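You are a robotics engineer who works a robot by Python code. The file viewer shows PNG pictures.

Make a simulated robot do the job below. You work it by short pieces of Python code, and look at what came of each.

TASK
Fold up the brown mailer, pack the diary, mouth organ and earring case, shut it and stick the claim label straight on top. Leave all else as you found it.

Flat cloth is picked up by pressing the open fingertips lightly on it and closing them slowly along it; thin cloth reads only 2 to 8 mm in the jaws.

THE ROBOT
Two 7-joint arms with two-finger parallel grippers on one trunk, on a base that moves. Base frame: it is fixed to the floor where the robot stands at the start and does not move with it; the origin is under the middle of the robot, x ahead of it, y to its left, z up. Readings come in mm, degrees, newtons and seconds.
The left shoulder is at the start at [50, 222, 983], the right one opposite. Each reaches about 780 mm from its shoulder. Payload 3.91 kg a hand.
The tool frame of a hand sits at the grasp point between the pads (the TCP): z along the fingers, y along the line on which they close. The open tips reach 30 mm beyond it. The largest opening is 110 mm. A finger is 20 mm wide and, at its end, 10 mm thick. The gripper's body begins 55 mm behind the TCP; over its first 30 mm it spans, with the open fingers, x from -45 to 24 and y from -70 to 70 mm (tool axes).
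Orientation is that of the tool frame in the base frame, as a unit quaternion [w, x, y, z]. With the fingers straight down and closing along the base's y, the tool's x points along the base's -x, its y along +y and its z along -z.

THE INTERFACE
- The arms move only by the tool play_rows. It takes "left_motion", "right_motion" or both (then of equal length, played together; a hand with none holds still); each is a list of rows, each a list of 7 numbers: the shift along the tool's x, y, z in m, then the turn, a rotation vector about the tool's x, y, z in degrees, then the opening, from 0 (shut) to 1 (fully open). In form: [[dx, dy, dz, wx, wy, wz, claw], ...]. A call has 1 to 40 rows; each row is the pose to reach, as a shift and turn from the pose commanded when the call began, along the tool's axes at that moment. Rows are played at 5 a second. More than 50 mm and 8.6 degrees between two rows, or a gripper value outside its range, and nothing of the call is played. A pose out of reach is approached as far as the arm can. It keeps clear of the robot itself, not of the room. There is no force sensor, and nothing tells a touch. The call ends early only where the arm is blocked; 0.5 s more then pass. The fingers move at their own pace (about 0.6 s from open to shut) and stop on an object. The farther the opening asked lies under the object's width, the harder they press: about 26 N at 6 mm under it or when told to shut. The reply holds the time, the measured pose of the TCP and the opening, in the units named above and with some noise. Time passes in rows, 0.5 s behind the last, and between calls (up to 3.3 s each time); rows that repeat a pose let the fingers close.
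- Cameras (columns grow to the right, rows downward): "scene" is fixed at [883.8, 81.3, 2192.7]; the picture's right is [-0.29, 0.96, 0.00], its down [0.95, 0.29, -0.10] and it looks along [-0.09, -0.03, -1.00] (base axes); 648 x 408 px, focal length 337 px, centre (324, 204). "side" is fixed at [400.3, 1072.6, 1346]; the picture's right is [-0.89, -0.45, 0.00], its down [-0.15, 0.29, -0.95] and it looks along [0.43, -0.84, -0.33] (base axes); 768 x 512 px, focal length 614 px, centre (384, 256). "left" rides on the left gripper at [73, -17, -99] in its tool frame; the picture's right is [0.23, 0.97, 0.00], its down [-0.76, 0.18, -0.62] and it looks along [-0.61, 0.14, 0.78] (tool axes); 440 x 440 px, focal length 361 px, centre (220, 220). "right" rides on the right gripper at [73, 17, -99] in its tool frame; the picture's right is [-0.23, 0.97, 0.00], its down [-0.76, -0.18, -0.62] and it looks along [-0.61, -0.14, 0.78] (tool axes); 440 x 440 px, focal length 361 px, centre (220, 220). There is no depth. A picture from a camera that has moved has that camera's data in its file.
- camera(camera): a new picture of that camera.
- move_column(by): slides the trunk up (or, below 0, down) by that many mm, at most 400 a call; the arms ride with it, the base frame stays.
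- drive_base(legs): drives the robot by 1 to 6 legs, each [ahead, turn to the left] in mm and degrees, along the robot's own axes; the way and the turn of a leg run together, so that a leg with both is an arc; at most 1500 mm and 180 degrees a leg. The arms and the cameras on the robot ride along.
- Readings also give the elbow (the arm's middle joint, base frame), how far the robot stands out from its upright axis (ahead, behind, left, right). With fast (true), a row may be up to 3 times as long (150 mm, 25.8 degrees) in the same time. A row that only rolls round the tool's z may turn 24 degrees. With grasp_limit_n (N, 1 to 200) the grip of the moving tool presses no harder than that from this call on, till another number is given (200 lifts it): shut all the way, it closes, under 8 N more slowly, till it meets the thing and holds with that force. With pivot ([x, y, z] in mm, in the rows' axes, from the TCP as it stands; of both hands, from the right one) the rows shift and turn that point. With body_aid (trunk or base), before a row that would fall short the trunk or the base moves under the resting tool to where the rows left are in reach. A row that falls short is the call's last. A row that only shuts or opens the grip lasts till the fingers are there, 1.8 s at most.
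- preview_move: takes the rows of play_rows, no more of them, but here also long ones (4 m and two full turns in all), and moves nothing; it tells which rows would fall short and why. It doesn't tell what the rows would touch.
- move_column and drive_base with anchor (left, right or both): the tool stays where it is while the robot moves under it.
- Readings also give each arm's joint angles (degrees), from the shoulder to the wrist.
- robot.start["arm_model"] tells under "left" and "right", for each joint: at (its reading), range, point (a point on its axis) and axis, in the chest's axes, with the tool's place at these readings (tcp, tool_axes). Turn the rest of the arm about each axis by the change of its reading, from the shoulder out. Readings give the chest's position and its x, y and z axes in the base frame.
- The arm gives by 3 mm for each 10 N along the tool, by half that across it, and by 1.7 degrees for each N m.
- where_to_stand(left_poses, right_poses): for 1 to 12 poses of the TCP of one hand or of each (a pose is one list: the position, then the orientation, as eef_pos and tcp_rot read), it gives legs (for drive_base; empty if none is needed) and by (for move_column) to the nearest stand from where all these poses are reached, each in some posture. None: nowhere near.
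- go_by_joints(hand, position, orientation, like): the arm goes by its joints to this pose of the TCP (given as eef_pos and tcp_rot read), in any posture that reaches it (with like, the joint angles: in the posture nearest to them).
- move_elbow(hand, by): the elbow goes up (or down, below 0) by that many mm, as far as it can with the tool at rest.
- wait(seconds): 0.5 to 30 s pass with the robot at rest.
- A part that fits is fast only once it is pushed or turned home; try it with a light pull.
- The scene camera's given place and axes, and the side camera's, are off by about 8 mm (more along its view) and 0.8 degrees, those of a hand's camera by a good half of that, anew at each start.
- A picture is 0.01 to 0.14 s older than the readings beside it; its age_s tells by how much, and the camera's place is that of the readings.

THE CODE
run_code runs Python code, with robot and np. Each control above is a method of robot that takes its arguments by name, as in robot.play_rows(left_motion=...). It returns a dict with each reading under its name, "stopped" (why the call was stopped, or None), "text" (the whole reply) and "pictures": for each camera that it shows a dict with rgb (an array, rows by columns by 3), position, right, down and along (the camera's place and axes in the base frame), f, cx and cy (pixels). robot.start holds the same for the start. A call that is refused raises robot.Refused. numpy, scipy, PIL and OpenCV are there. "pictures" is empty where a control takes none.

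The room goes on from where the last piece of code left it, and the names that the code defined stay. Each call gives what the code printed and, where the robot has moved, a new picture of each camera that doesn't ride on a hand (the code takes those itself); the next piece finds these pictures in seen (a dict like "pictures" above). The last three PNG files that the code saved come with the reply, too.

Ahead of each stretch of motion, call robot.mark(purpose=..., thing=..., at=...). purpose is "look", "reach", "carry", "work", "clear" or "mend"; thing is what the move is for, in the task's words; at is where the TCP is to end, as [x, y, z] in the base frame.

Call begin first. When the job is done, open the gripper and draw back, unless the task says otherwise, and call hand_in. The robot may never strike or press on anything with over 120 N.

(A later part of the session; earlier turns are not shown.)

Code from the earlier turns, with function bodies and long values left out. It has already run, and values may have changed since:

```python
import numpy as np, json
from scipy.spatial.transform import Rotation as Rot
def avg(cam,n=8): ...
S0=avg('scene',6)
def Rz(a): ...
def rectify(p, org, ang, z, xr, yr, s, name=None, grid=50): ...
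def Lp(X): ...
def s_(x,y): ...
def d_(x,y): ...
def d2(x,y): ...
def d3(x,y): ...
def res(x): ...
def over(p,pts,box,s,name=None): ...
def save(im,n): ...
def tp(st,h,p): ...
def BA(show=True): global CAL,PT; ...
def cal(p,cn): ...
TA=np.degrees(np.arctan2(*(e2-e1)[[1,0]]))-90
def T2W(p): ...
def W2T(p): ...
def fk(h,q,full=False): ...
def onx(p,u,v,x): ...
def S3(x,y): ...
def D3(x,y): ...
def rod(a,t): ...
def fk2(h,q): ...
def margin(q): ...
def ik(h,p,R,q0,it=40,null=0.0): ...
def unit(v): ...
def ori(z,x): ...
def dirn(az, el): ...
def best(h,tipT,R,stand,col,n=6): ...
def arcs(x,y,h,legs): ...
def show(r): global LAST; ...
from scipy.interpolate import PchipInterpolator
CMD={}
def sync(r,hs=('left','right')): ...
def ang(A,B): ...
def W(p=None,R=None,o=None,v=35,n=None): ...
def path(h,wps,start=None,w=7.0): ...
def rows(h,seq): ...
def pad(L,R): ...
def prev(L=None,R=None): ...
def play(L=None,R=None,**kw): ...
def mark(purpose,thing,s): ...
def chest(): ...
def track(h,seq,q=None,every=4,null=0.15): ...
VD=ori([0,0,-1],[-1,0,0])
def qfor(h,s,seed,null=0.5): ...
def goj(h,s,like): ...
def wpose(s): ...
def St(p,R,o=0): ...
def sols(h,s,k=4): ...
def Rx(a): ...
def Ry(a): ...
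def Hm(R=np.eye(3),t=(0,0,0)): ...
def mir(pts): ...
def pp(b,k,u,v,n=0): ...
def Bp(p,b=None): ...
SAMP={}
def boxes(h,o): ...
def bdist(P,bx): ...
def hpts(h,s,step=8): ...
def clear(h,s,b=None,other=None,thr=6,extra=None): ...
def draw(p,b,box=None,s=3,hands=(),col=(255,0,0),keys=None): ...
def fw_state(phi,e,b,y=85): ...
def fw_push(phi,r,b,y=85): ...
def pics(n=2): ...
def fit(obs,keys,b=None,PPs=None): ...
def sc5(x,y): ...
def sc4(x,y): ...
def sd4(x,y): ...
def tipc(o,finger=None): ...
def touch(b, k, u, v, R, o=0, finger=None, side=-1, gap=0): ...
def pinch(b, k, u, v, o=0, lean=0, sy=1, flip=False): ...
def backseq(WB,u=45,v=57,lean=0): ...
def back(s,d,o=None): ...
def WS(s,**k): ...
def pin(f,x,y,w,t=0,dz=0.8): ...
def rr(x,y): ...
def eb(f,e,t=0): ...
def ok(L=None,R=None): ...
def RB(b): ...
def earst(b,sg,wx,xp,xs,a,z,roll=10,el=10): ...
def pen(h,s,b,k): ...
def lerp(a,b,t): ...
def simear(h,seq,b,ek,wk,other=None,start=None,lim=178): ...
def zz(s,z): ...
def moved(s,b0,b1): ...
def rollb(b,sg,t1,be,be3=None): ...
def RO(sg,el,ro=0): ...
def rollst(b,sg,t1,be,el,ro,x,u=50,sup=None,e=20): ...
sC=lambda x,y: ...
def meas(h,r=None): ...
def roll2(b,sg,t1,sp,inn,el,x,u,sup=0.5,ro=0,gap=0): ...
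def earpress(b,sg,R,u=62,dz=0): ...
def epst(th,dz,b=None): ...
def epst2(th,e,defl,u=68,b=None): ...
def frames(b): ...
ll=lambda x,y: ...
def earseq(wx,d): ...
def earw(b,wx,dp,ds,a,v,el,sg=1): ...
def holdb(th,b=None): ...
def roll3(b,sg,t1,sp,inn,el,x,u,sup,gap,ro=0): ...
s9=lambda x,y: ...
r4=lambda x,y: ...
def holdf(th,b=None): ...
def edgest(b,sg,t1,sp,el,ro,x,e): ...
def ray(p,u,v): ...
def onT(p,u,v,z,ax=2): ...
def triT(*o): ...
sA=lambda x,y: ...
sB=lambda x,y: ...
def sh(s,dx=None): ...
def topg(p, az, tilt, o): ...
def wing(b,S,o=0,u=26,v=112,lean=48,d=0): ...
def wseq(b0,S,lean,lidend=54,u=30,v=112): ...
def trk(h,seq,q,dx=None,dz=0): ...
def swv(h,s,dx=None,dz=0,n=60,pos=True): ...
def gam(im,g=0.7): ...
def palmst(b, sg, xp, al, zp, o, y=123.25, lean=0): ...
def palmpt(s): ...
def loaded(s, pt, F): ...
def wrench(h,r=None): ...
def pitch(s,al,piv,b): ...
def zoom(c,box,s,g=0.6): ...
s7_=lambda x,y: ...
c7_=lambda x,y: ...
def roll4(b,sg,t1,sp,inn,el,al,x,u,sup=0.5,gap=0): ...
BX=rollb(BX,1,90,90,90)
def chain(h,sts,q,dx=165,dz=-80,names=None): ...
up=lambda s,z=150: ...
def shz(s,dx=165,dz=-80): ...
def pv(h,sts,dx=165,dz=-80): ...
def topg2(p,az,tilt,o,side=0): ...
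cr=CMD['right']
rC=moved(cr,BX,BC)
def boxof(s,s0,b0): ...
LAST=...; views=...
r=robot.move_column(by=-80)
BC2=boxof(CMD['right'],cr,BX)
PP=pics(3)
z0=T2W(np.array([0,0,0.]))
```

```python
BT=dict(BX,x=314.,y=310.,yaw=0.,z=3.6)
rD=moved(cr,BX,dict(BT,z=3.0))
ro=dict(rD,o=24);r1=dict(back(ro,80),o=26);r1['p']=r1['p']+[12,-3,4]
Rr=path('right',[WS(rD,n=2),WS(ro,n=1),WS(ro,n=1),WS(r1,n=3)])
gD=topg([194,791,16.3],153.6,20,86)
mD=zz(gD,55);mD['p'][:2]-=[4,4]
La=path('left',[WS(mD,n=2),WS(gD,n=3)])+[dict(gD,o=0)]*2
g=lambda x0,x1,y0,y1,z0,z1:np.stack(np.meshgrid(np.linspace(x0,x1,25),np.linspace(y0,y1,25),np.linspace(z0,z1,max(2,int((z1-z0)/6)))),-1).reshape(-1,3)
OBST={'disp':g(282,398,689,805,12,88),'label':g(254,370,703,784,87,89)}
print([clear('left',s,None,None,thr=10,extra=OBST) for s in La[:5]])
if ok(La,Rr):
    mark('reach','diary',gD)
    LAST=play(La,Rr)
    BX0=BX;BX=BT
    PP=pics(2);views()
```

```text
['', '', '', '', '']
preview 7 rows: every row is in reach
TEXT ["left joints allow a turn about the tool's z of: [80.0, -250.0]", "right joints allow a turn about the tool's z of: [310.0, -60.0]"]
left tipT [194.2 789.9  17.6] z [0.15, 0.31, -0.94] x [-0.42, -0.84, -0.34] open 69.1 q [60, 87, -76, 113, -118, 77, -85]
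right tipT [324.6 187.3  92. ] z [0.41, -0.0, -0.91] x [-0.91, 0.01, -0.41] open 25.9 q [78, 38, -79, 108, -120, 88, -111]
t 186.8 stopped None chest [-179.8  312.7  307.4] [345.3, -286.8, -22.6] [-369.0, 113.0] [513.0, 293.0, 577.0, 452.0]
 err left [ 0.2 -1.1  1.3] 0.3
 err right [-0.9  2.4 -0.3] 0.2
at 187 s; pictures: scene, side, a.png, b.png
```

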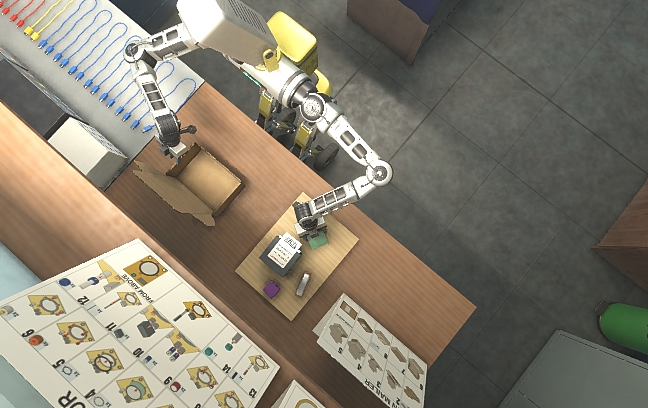

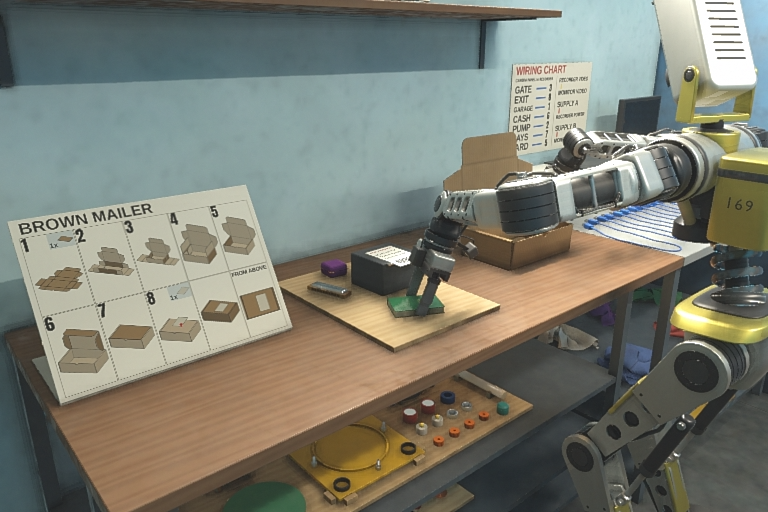

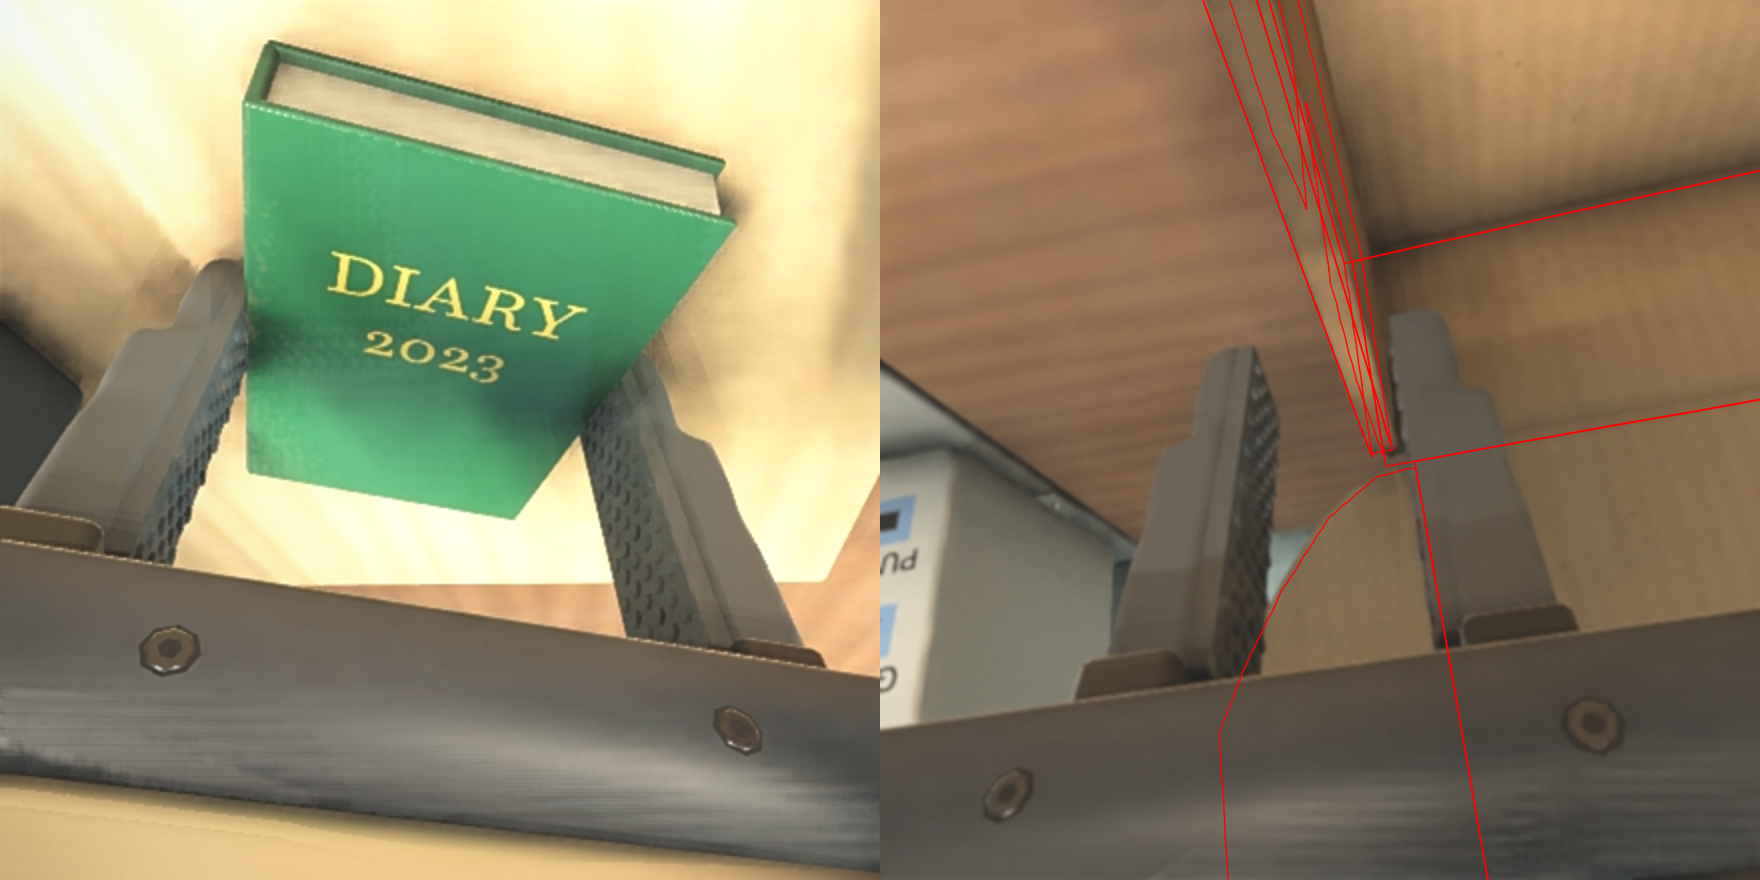

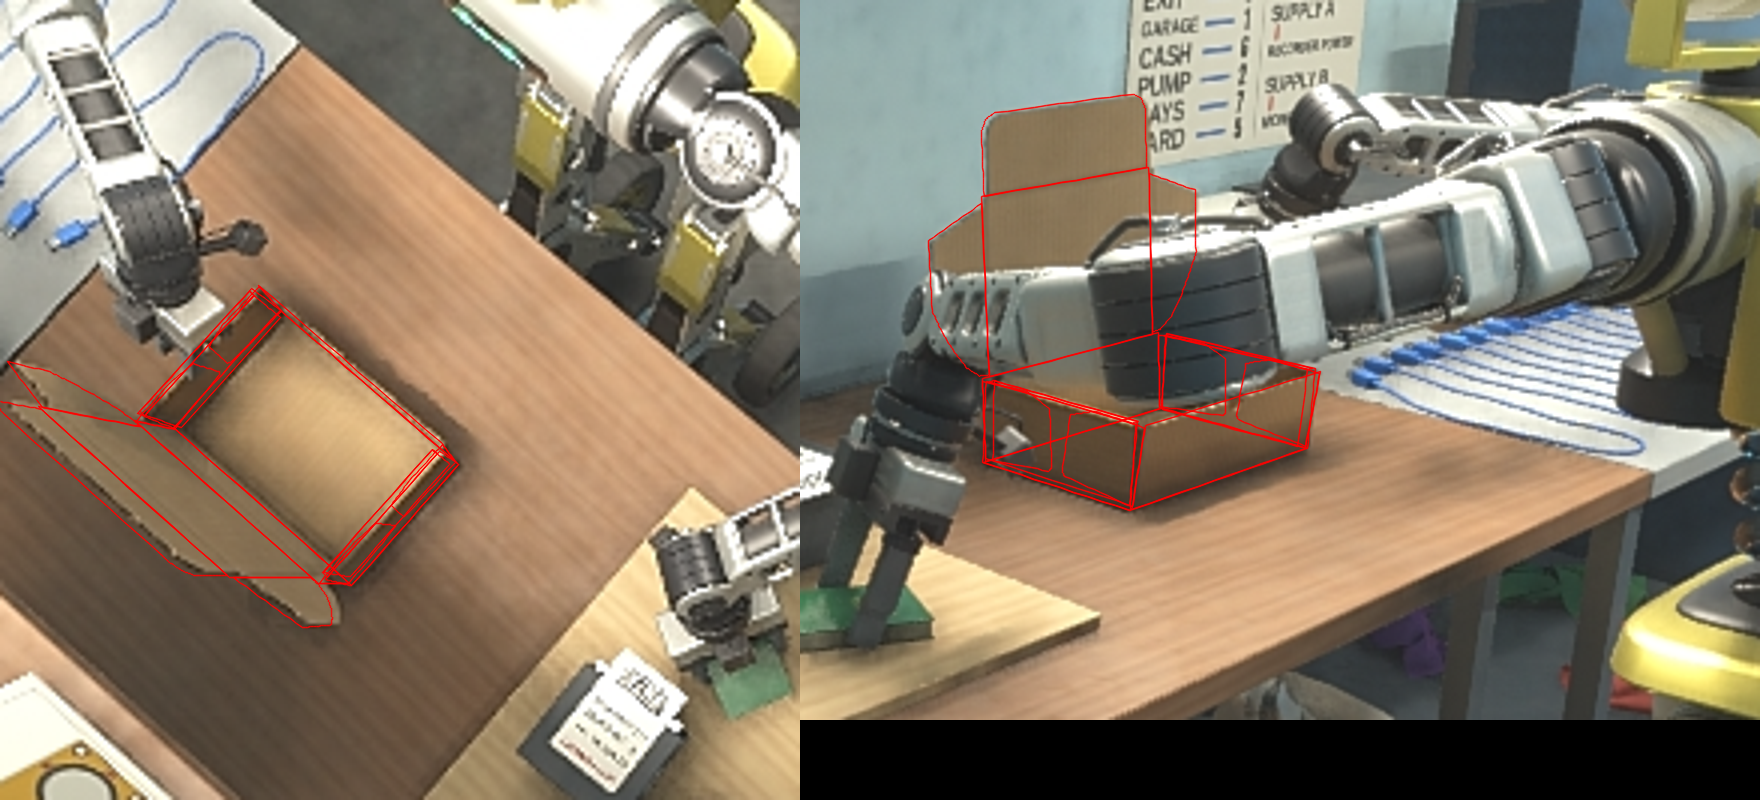

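```python
sync(LAST)
gDm=dict(CMD['left'])
def objpts(s,s0,P): return (P-s0['p'])@s0['R']@s['R'].T+s['p']
DI=(g(-52.5,52.5,-35,35,12,27.5)@Rz(63.6).T)+[193.2,790,0]
def objclear(s,s0,P,b,extra=None,thr=8):
    from scipy.spatial import cKDTree
    t=cKDTree(objpts(s,s0,P));o={k:(SAMP[k]@M.T)[:,:3] for k,M in frames(b).items()};o.update(extra or {})
    return ' '.join(f'{k}:{t.query(Q)[0].min():.0f}' for k,Q in o.items() if t.query(Q)[0].min()<thr)
pD=topg(Bp((10,-54,0))*[1,1,0]+[0,0,10.6],90,20,0)
a1=zz(gDm,85);a1['p'][:2]+=[-6,-10]
a2=lerp(gDm,pD,0.5);a2['p']=np.array([255,530,135.])
a3=zz(pD,108);a3['p'][:2]+=[-3,8]
La=path('left',[WS(a1,n=3),WS(a2,n=6),WS(a3,n=6),WS(zz(pD,35),n=3),WS(pD,n=2)])
preW=St([140,-2,62],VD,26)
b1_=lerp(CMD['right'],preW,0.45);b1_['p']=np.array([255,95,105.])
Rr=path('right',[WS(b1_,n=4),WS(preW,n=5)])
S,n=pad(La,Rr)
for a,b in zip(S['left'],S['right']): print(a['p'],clear('left',a,BX,b,thr=8,extra=OBST),'|',objclear(a,gDm,DI,BX,OBST),'|',clear('right',b,BX,thr=8))
print(ok(La,Rr));track('left',La,every=5);track('right',Rr)
```

```text
[190.  788.5  44.3]  |  | 
[188.4 785.   67.9]  |  | 
[188.2 779.9  85. ]  |  | 
[191.6 763.4  97.6]  |  | 
[200.6 729.2 109.3]  |  | 
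[213.3 682.9 119.6]  |  | 
[220.6 656.7 123.7]  |  | 
[227.8 630.5 127.7]  |  | 
[235.1 604.  130.4]  |  | 
[242.4 577.6 133.1]  |  | 
[255. 530. 135.]  |  | 
[261.2 505.6 134.6]  |  | 
[267.3 481.1 134.1]  |  | 
[274.3 453.  132.9]  |  | 
[281.2 424.9 131.7]  |  | 
[288.1 396.6 129.7]  |  | 
[295.  368.2 127.7]  |  | 
[301.2 343.1 125. ]  |  | 
[307.3 317.9 122.3]  |  | 
[316.5 280.9 115.7]  |  | 
[321. 264. 108.]  |  | 
[322.5 259.9  89. ]  |  | 
[323.6 257.1  59.2]  |  | 
[324. 256.  35.]  |  | 
[324.  256.   20.7]  |  | 
[324.  256.   10.6] tip+/base:4 tip-/base:4 body/spR:5 body/inR:6 tip+/table:7 tip-/table:7 | base:1 | 
preview 26 rows: every row is in reach
True
  left 4 [  70.   83.  -67.  122. -110.   96.  -86.] m 19 e 0.0
  left 9 [  85.   59.  -78.  123. -108.  102.  -82.] m 13 e 0.0
  left 14 [  97.   32.  -92.  111. -104.   92.  -83.] m 23 e 0.0
  left 19 [  98.    8.  -97.   87. -101.   81.  -97.] m 31 e 0.0
  left 24 [  89.    2. -104.   79. -109.   73.  -97.] m 25 e 0.0
  left 25 [  87.    2. -104.   78. -110.   72.  -97.] m 25 e 0.0
  right 3 [  84.   57.  -81.  119. -103.   89. -119.] m 25 e 0.0
  right 7 [  83.   77.  -85.  128.  -94.   88. -129.] m 16 e 0.0
  right 8 [  82.   82.  -87.  129.  -94.   87. -132.] m 15 e 0.0
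at 187 s; pictures: scene, side
```

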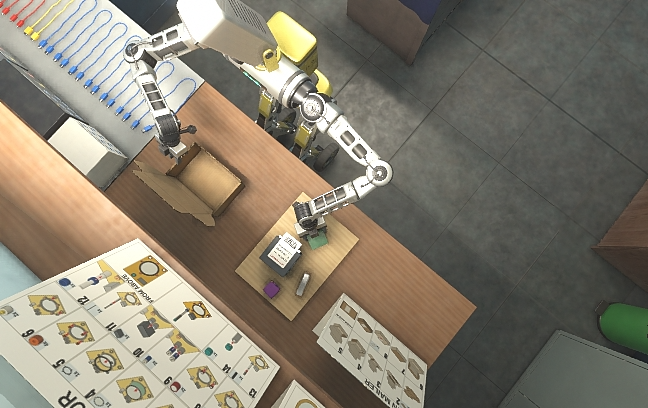

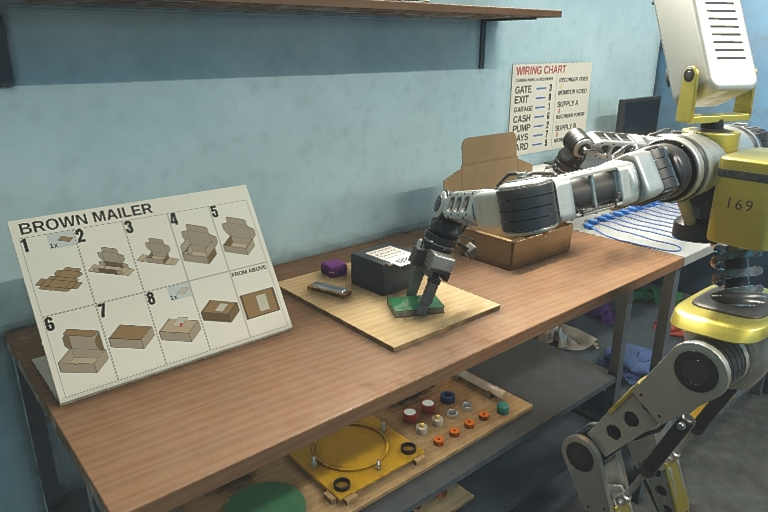

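```python
def flow(h,sts,start=None,v=44,w=7.8,v0=0.45,v1=0.25,acc=0.3):
    cur=dict(start or CMD[h]);P=[cur]+list(sts)
    cost=lambda a,b:max(np.linalg.norm((a['p']-30*a['R'][:,2])-(b['p']-30*b['R'][:,2]))/v,np.linalg.norm(a['p']-b['p'])/v,ang(a['R'],b['R'])/w,1e-4)
    ts=np.r_[0,np.cumsum([cost(a,b) for a,b in zip(P,P[1:])])]
    qs=[Rot.from_matrix(s['R']).as_quat() for s in P]
    for i in range(1,len(qs)):
        if qs[i]@qs[i-1]<0: qs[i]=-qs[i]
    fp=PchipInterpolator(ts,np.array([s['p'] for s in P]));fq=PchipInterpolator(ts,np.array(qs))
    at=lambda t:dict(p=fp(t),R=Rot.from_quat(fq(t)).as_matrix(),o=float(np.interp(t,ts,[s['o'] for s in P])))
    td=np.linspace(0,ts[-1],240);D=[at(t) for t in td];cs=np.r_[0,np.cumsum([cost(a,b) for a,b in zip(D,D[1:])])]
    for n in range(1,200):
        sp=np.minimum(1,np.minimum(v0+acc*np.arange(n),v1+acc*np.arange(n)[::-1]))
        if sp.sum()>=cs[-1]: break
    c=np.cumsum(sp)/sp.sum()*cs[-1]
    return [at(t) for t in np.interp(c,cs,td)]
La=flow('left',[a1,a2,a3,zz(pD,45),pD]);Rr=flow('right',[b1_,preW])
S,n=pad(La,Rr)
print(n,[x for x in [(clear('left',a,BX,b,thr=8,extra=OBST),objclear(a,gDm,DI,BX,OBST),clear('right',b,BX,thr=8)) for a,b in zip(S['left'],S['right'])] if any(x)])
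if ok(La,Rr):
    mark('carry','diary',pD)
    LAST=play(La,Rr)
    PP=pics(2);views()
```

```text
19 [('tip+/base:4 tip-/base:4 body/spR:5 body/inR:6 tip+/table:7 tip-/table:7', 'base:1', '')]
preview 19 rows: every row is in reach
TEXT ["left joints allow a turn about the tool's z of: [70.0, -300.0]", "right joints allow a turn about the tool's z of: [300.0, -30.0]"]
left tipT [325.2 258.2   9.3] z [0.34, -0.0, -0.94] x [-0.94, -0.01, -0.34] open 69.1 q [78, 3, -92, 78, -121, 80, -101]
right tipT [141.2  -3.4  62.1] z [-0.0, -0.0, -1.0] x [-1.0, 0.0, 0.0] open 25.9 q [71, 82, -76, 129, -95, 88, -133]
t 191.6 stopped None chest [-179.4  313.2  307.7] [345.3, -286.8, -22.6] [-369.0, 113.0] [517.0, 293.0, 293.0, 578.0]
 err left [ 1.2  2.2 -1.3] 0.5
 err right [ 1.2 -1.4  0.1] 0.4
at 192 s; pictures: scene, side, a.png, b.png
```

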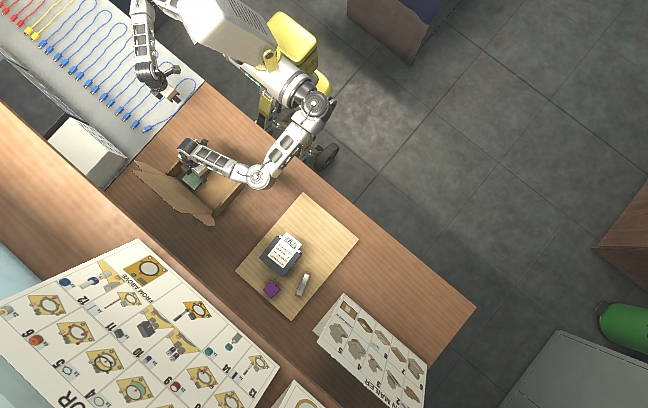

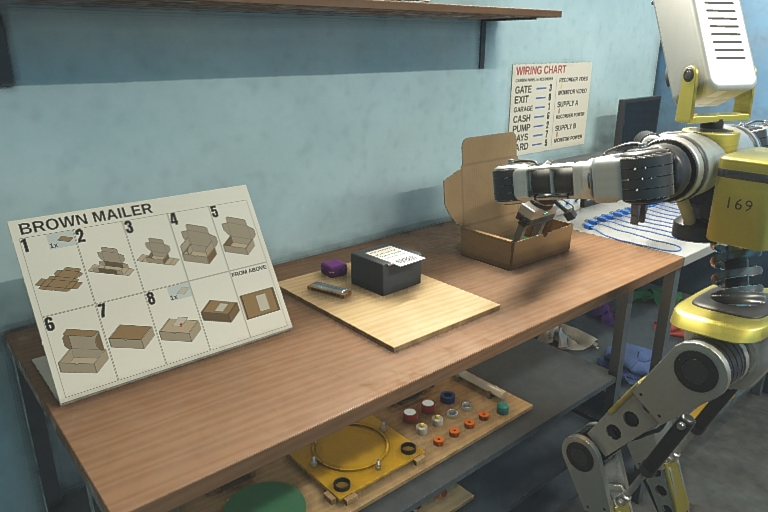

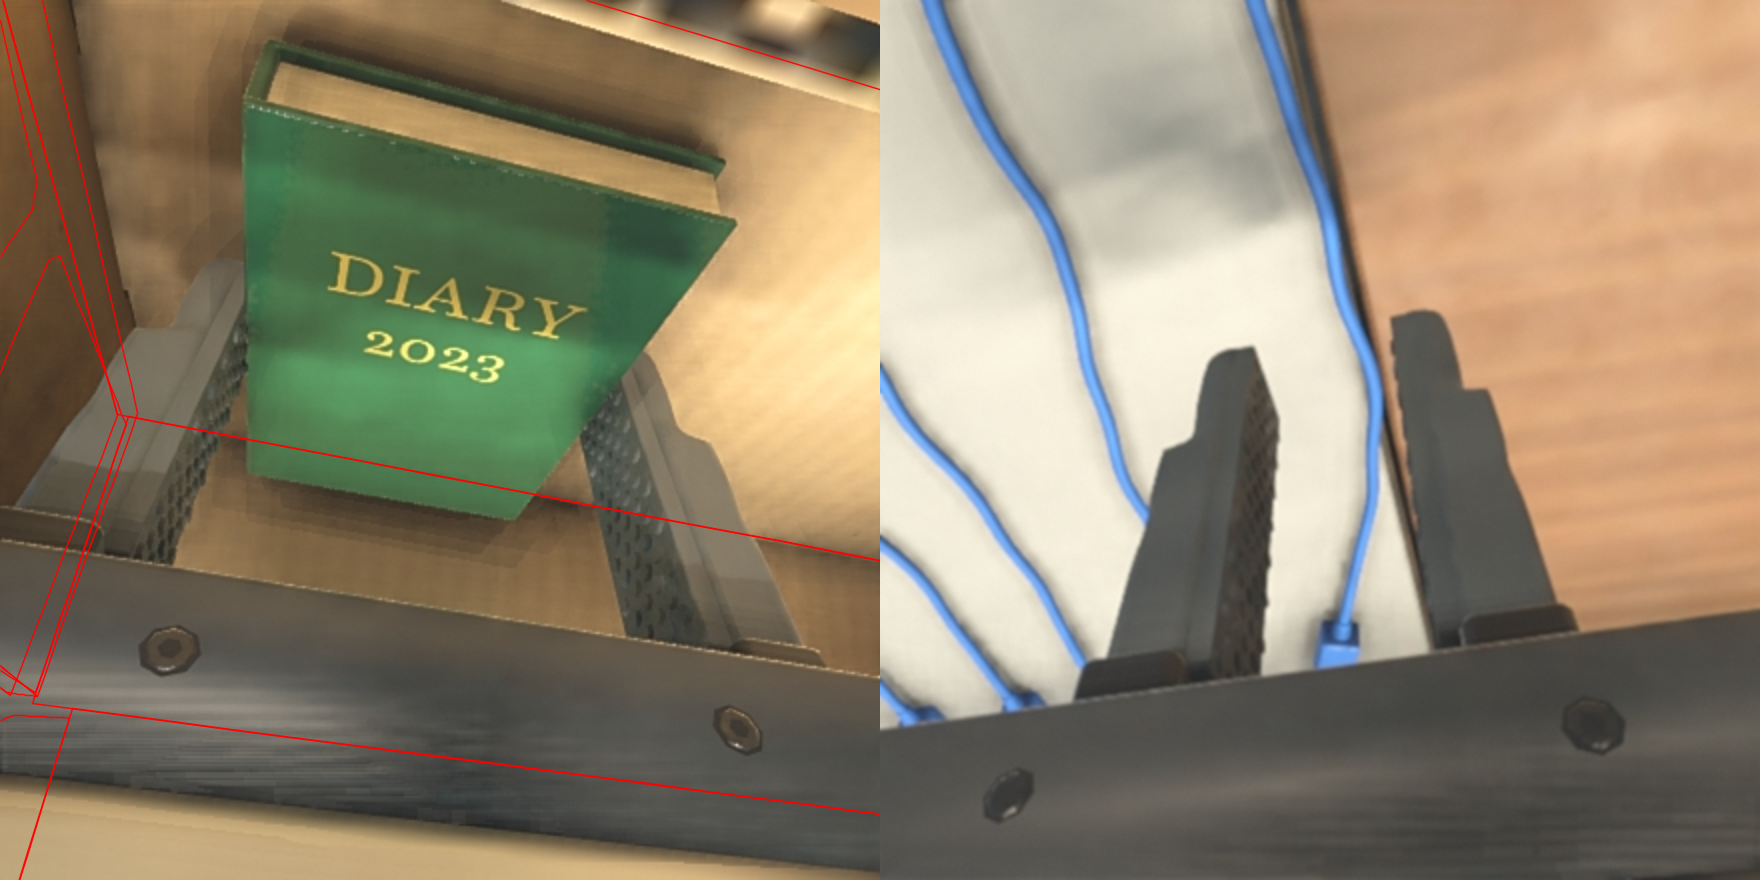

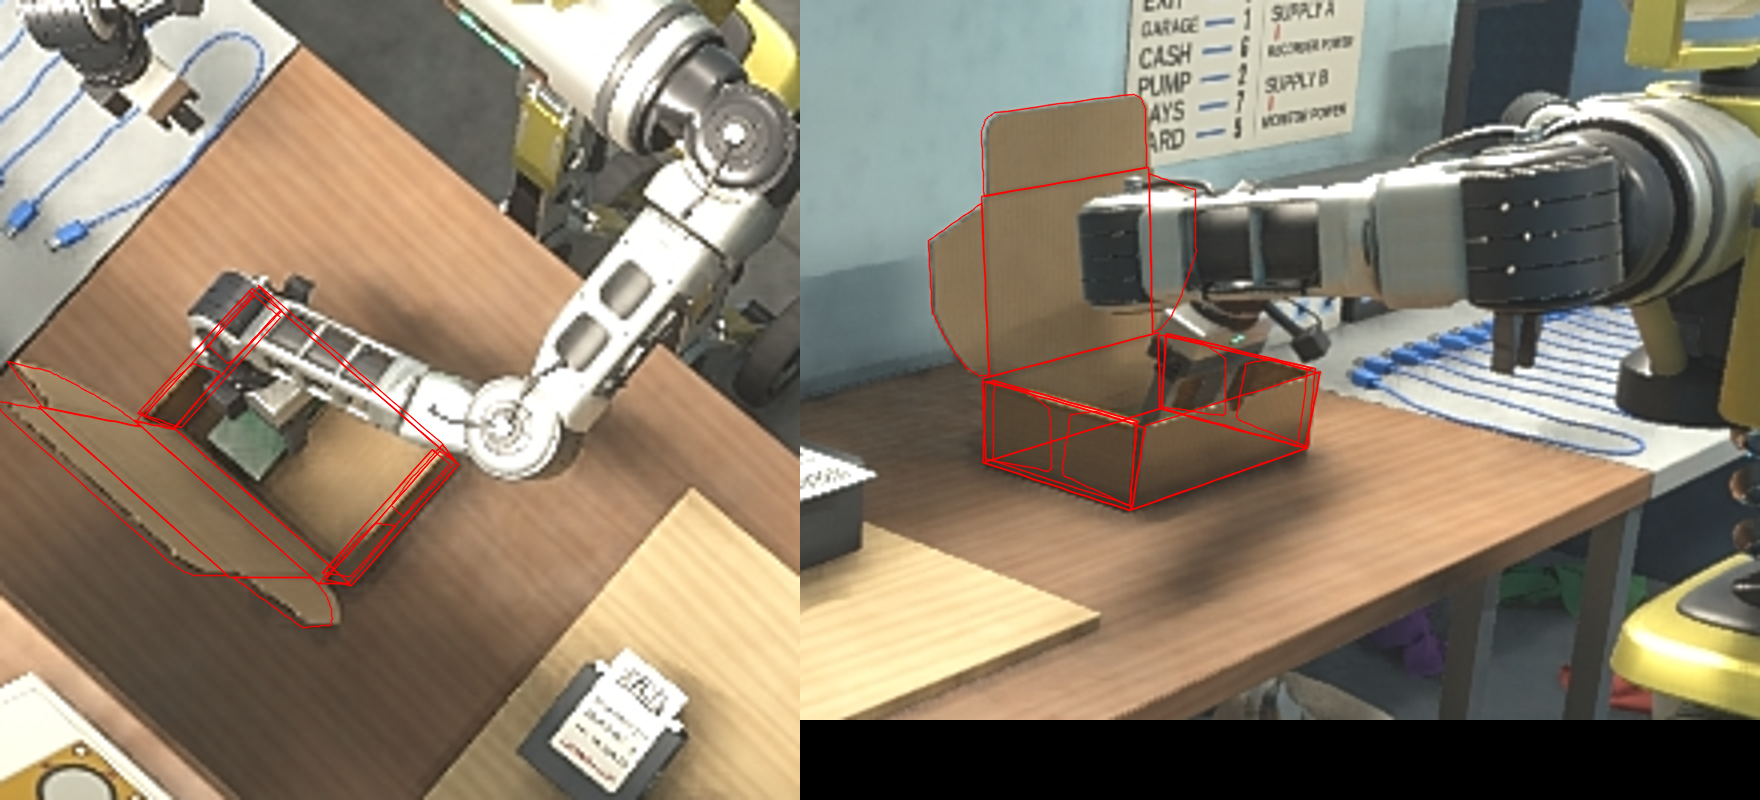

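```python
for z in(2,6,10):
    print(z,[onT(PP['right'],*rr(*p),z)[:2].round(0).tolist() for p in[(1255,5),(1325,210),(1340,290),(1372,365),(1374,480),(1345,625),(1050,225),(1300,0),(1385,350)]])
S0c=cal(S0,'scene') if False else None
print(type(S0),S0.keys() if isinstance(S0,dict) else '')
st_=robot.start['pictures']['scene']
PP['scene']=cal(avg('scene',6),'scene')
save(np.hstack([rectify(p,z0[:2],TA,z0[2]+5,(-10,400),(-160,40),2.6) for p in(cal(st_,'scene'),PP['scene'])]),'a.png')
```

```text
2 [[83.0, -7.0], [132.0, -3.0], [155.0, -4.0], [181.0, 0.0], [227.0, -8.0], [303.0, -34.0], [119.0, -75.0], [84.0, 2.0], [177.0, 5.0]]
6 [[83.0, -7.0], [130.0, -2.0], [153.0, -4.0], [179.0, 0.0], [223.0, -7.0], [298.0, -33.0], [118.0, -73.0], [84.0, 3.0], [174.0, 5.0]]
10 [[82.0, -7.0], [129.0, -2.0], [151.0, -3.0], [176.0, 1.0], [220.0, -7.0], [292.0, -32.0], [116.0, -71.0], [83.0, 3.0], [172.0, 5.0]]
<class 'dict'> dict_keys(['position', 'right', 'down', 'along', 'f', 'cx', 'cy', 'age_s', 'rgb'])
at 192 s; pictures: a.png
```

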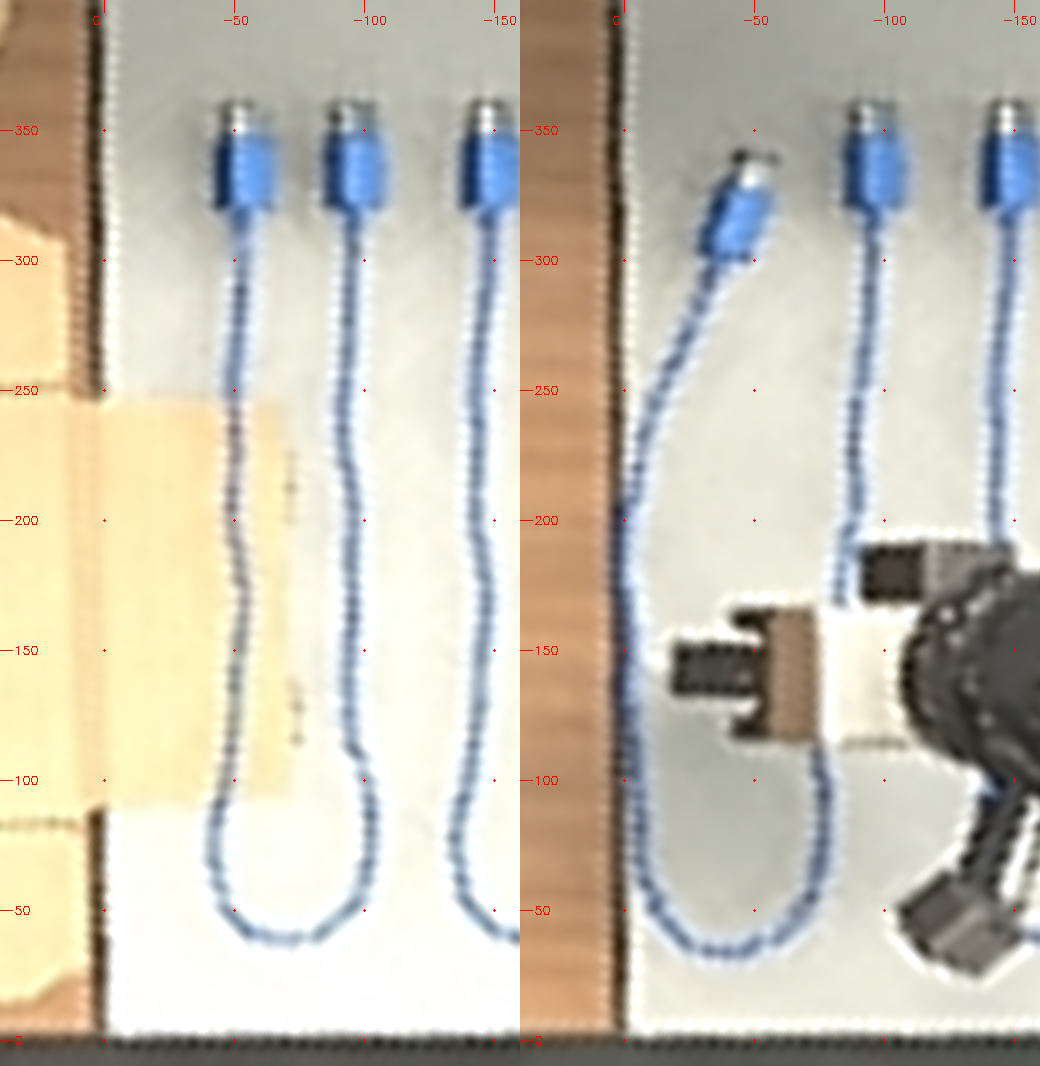

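```python
wA=St([145,-2,3.2],VD,22);wB=St([158,-53,5],VD,0)
Rr=flow('right',[wA])+[dict(wA,o=0)]*2
mid_=St([150,-22,8],VD,0)
Rr+=flow('right',[mid_,wB],start=dict(wA,o=0),v=24)+[dict(wB,o=18)]
Rr+=flow('right',[St([165,-50,70],VD,24)],start=dict(wB,o=18))
if ok(None,Rr):
    mark('mend','blue lead',wB)
    LAST=play(None,Rr)
    PP=pics(3)
    save(np.hstack([rectify(p,z0[:2],TA,z0[2]+5,(-10,400),(-160,40),2.15) [:880] for p in(cal(st_,'scene'),PP['scene'])]+[draw(PP['right'],None,s=2)]),'a.png')
```

```text
preview 16 rows: every row is in reach
TEXT ["right joints allow a turn about the tool's z of: [310.0, -20.0]"]
left tipT [325.1 258.2   9.5] z [0.34, -0.0, -0.94] x [-0.94, -0.01, -0.34] open 69.1 q [78, 3, -92, 78, -121, 80, -101]
right tipT [165.5 -51.9  69.5] z [-0.0, 0.0, -1.0] x [-1.0, -0.0, 0.0] open 24.5 q [70, 84, -73, 120, -93, 89, -145]
t 196.2 stopped None chest [-179.4  313.2  307.7] [345.3, -286.8, -22.6] [-369.0, 113.0] [517.0, 293.0, 293.0, 579.0]
 err right [ 0.5 -1.9 -0.5] 0.2
at 196 s; pictures: scene, side, a.png
```

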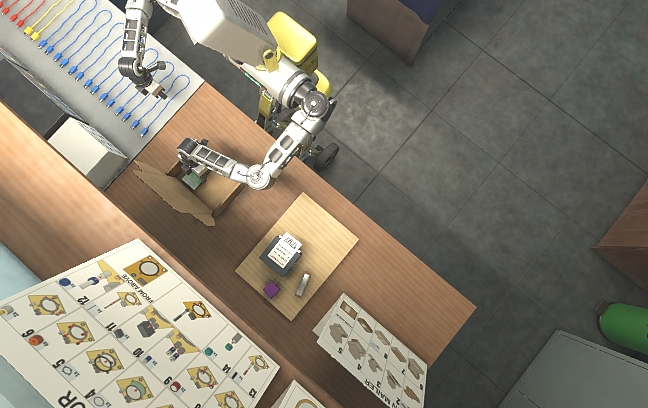

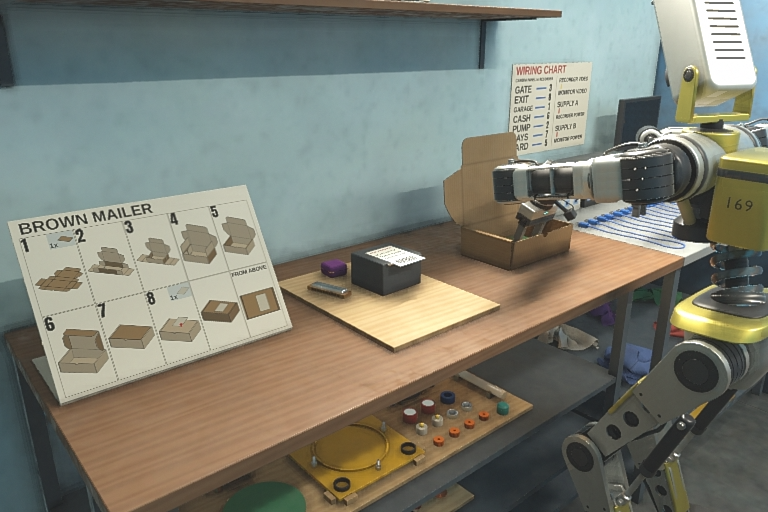

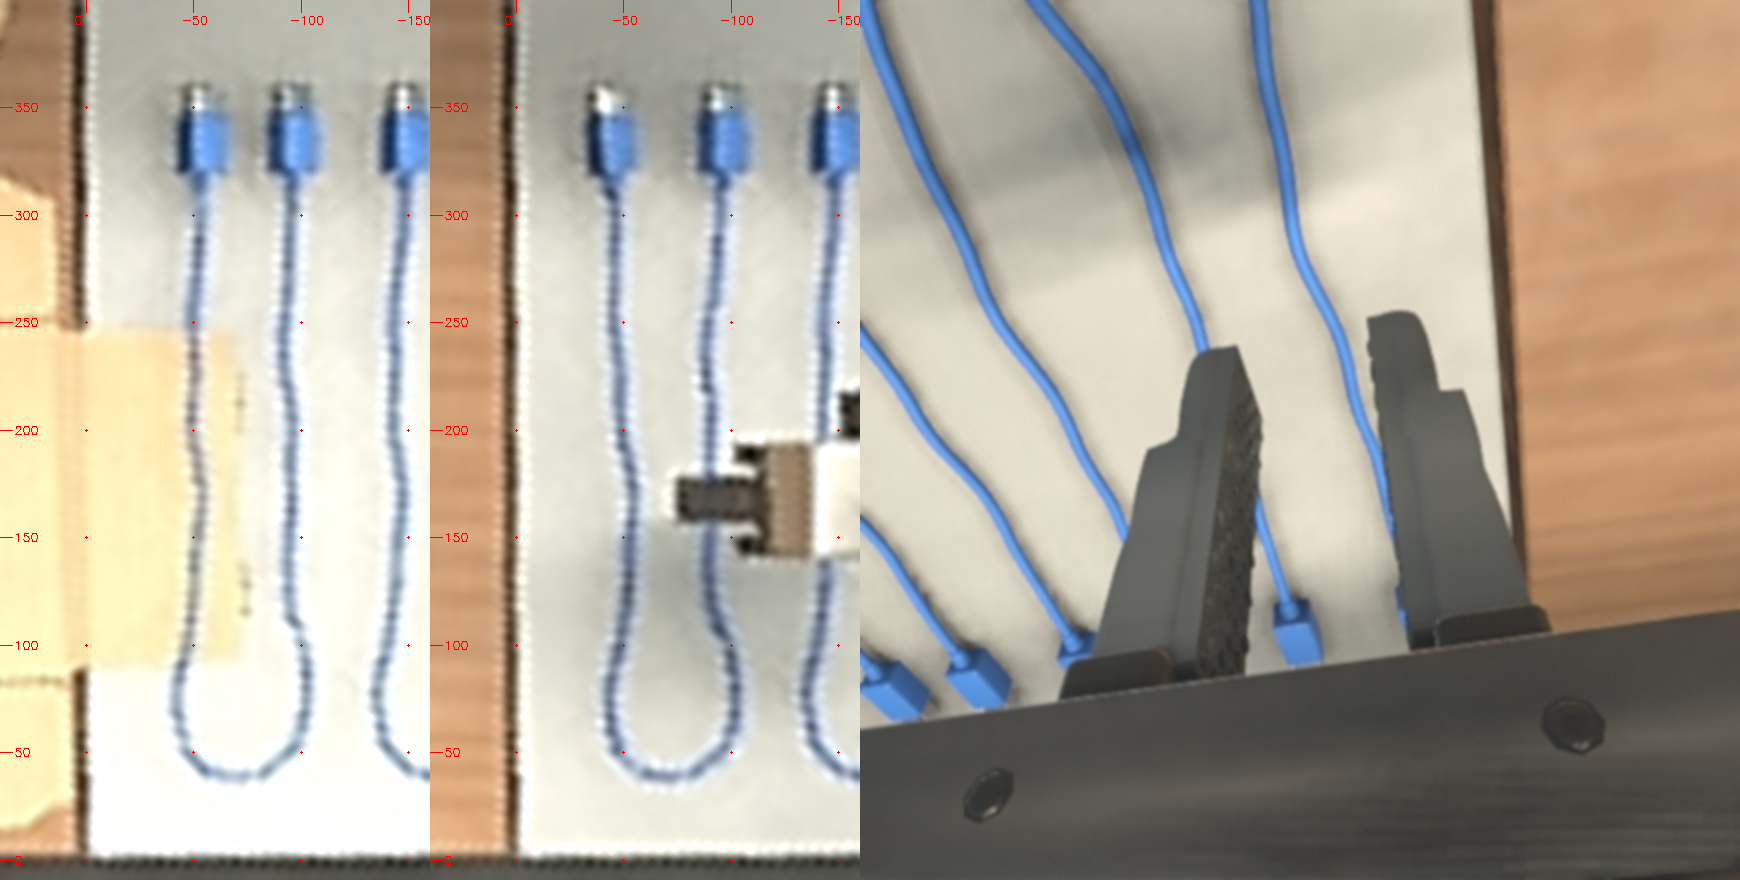

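```python
gO=topg([375,880,16.0],111,17,44)
preO=back(gO,62)
o1=dict(CMD['left'],o=81)
u1=zz(o1,100);u1['p'][:2]+=[-8,14]
u2=lerp(u1,preO,0.5);u2['p']=np.array([318,590,138.]);u2['o']=60
u3=lerp(u1,preO,0.92);u3['p']=np.array([342,835,125.]);u3['o']=44
La=[o1]+flow('left',[u1,u2,u3,preO],start=o1)
Lfull=La+flow('left',[gO],start=preO)
print(len(La),[(i,x) for i,x in enumerate([clear('left',a,BX,CMD['right'],thr=10,extra=OBST) for a in Lfull]) if x])
print(ok(Lfull));track('left',Lfull,every=5)
```

```text
20 [(0, 'tip+/base:4 tip-/base:4 body/eFR:9 body/spR:5 body/inR:6 tip+/table:7 tip-/table:7'), (22, 'body/disp:10'), (23, 'body/disp:3')]
preview 24 rows: every row is in reach
True
  left 4 [  93.   14.  -90.   93. -107.   87. -100.] m 28 e 0.0
  left 9 [  99.   50.  -94.  107. -101.   83. -113.] m 32 e 0.0
  left 14 [  99.   70.  -95.   91.  -97.   79. -143.] m 29 e 0.0
  left 19 [  90.   65.  -96.   58.  -91.   69. -165.] m 7 e 0.0
  left 23 [  81.   58.  -94.   46.  -88.   62. -170.] m 2 e 0.0
at 196 s; pictures: scene, side
```

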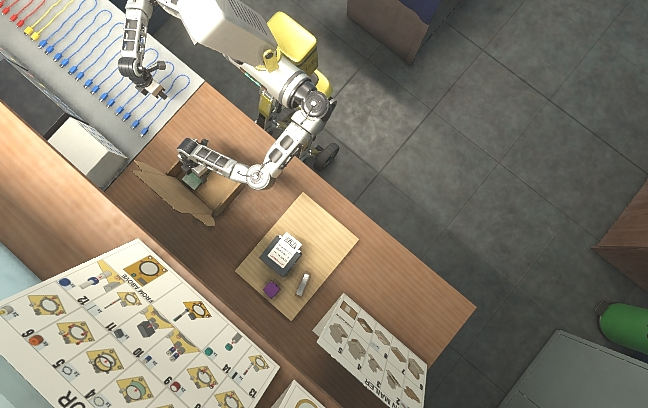

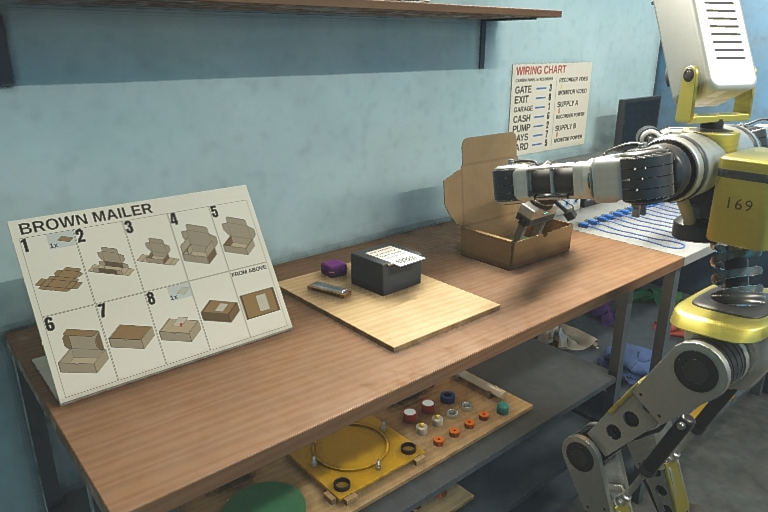

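```python
gO=topg([379,881.5,16.5],111,15,44);preO=back(gO,62)
u3['p']=np.array([348,838,125.])
La=flow('left',[u1,u2,u3,preO],start=o1)
Lfull=[o1]+La+flow('left',[gO],start=preO)
print([(i,x) for i,x in enumerate([clear('left',a,BX,CMD['right'],thr=10,extra=OBST) for a in Lfull]) if x])
if ok(Lfull):
    mark('clear','diary',o1);LAST=play([o1])
    mark('reach','mouth organ',preO);LAST=play(La)
    PP=pics(3);views(sd=(270,100,590,340))
```

```text
[(0, 'tip+/base:4 tip-/base:4 body/eFR:9 body/spR:5 body/inR:6 tip+/table:7 tip-/table:7'), (23, 'body/disp:5')]
preview 24 rows: left hand would fall short: row 24 (row 24: joint 7 at its end (1 is at the shoulder); short by 7.0 mm and 0.0 degrees; another posture of the arm reaches the last pose; with body_aid the robot looks for a place from which the rows are in reach)
at 196 s; pictures: scene, side
```

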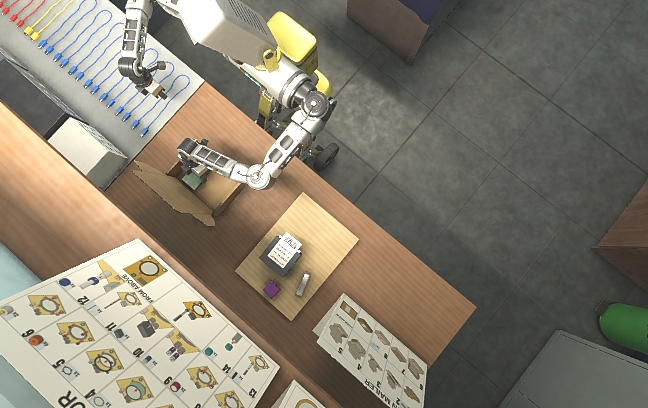

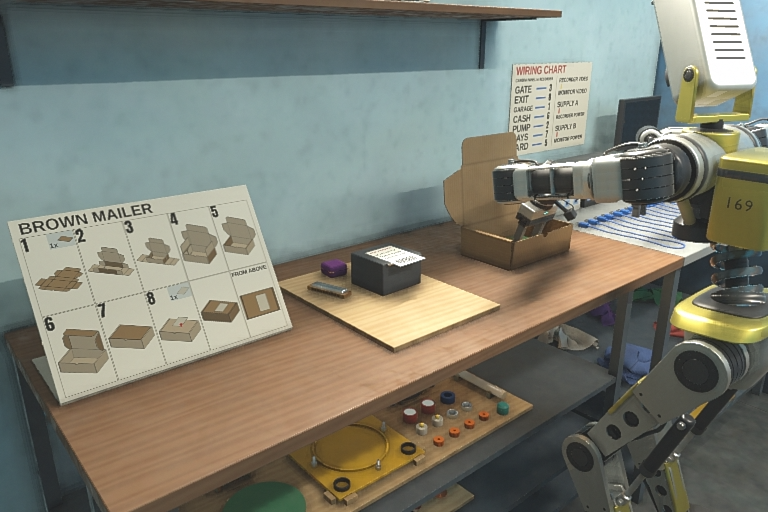

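```python
gO=topg([376,880.5,18],116,15,46);preO=back(gO,62)
u3=lerp(u1,preO,0.92);u3['p']=np.array([346,838,125.]);u3['o']=46
La=flow('left',[u1,u2,u3,preO],start=o1)
Lfull=[o1]+La+flow('left',[gO],start=preO)
print([(i,x) for i,x in enumerate([clear('left',a,BX,CMD['right'],thr=10,extra=OBST) for a in Lfull]) if x])
if ok(Lfull):
    mark('clear','diary',o1);LAST=play([o1])
    mark('reach','mouth organ',preO);LAST=play(La)
    PP=pics(3);views(sd=(270,100,590,340))
```

```text
[(0, 'tip+/base:4 tip-/base:4 body/eFR:9 body/spR:5 body/inR:6 tip+/table:7 tip-/table:7'), (23, 'body/disp:6')]
preview 24 rows: every row is in reach
TEXT ["left joints allow a turn about the tool's z of: [70.0, -300.0]"]
left tipT [324.9 258.6   9.5] z [0.34, -0.01, -0.94] x [-0.94, -0.0, -0.34] open 81.3 q [78, 3, -92, 79, -121, 80, -101]
right tipT [165.5 -52.   69.3] z [-0.0, 0.0, -1.0] x [-1.0, -0.0, 0.0] open 24.5 q [70, 84, -73, 120, -93, 89, -145]
t 196.8 stopped None chest [-179.4  313.2  307.7] [345.3, -286.7, -22.6] [-369.0, 113.0] [516.0, 293.0, 293.0, 579.0]
 err left [ 0.9  2.6 -1.1] 0.4
TEXT ["left joints allow a turn about the tool's z of: [10.0, -330.0]"]
left tipT [358.5 876.7  76.4] z [0.23, 0.12, -0.97] x [-0.87, -0.43, -0.26] open 46.9 q [79, 62, -76, 54, -102, 77, -162]
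right tipT [165.4 -52.1  69.4] z [-0.0, 0.0, -1.0] x [-1.0, -0.0, 0.0] open 24.5 q [70, 84, -73, 120, -93, 89, -145]
t 201.1 stopped None chest [-179.6  313.8  310. ] [345.3, -286.8, -22.6] [-369.0, 113.0] [565.0, 293.0, 614.0, 579.0]
 err left [-3.   3.3 -1.5] 0.3
at 201 s; pictures: scene, side, a.png, b.png
```

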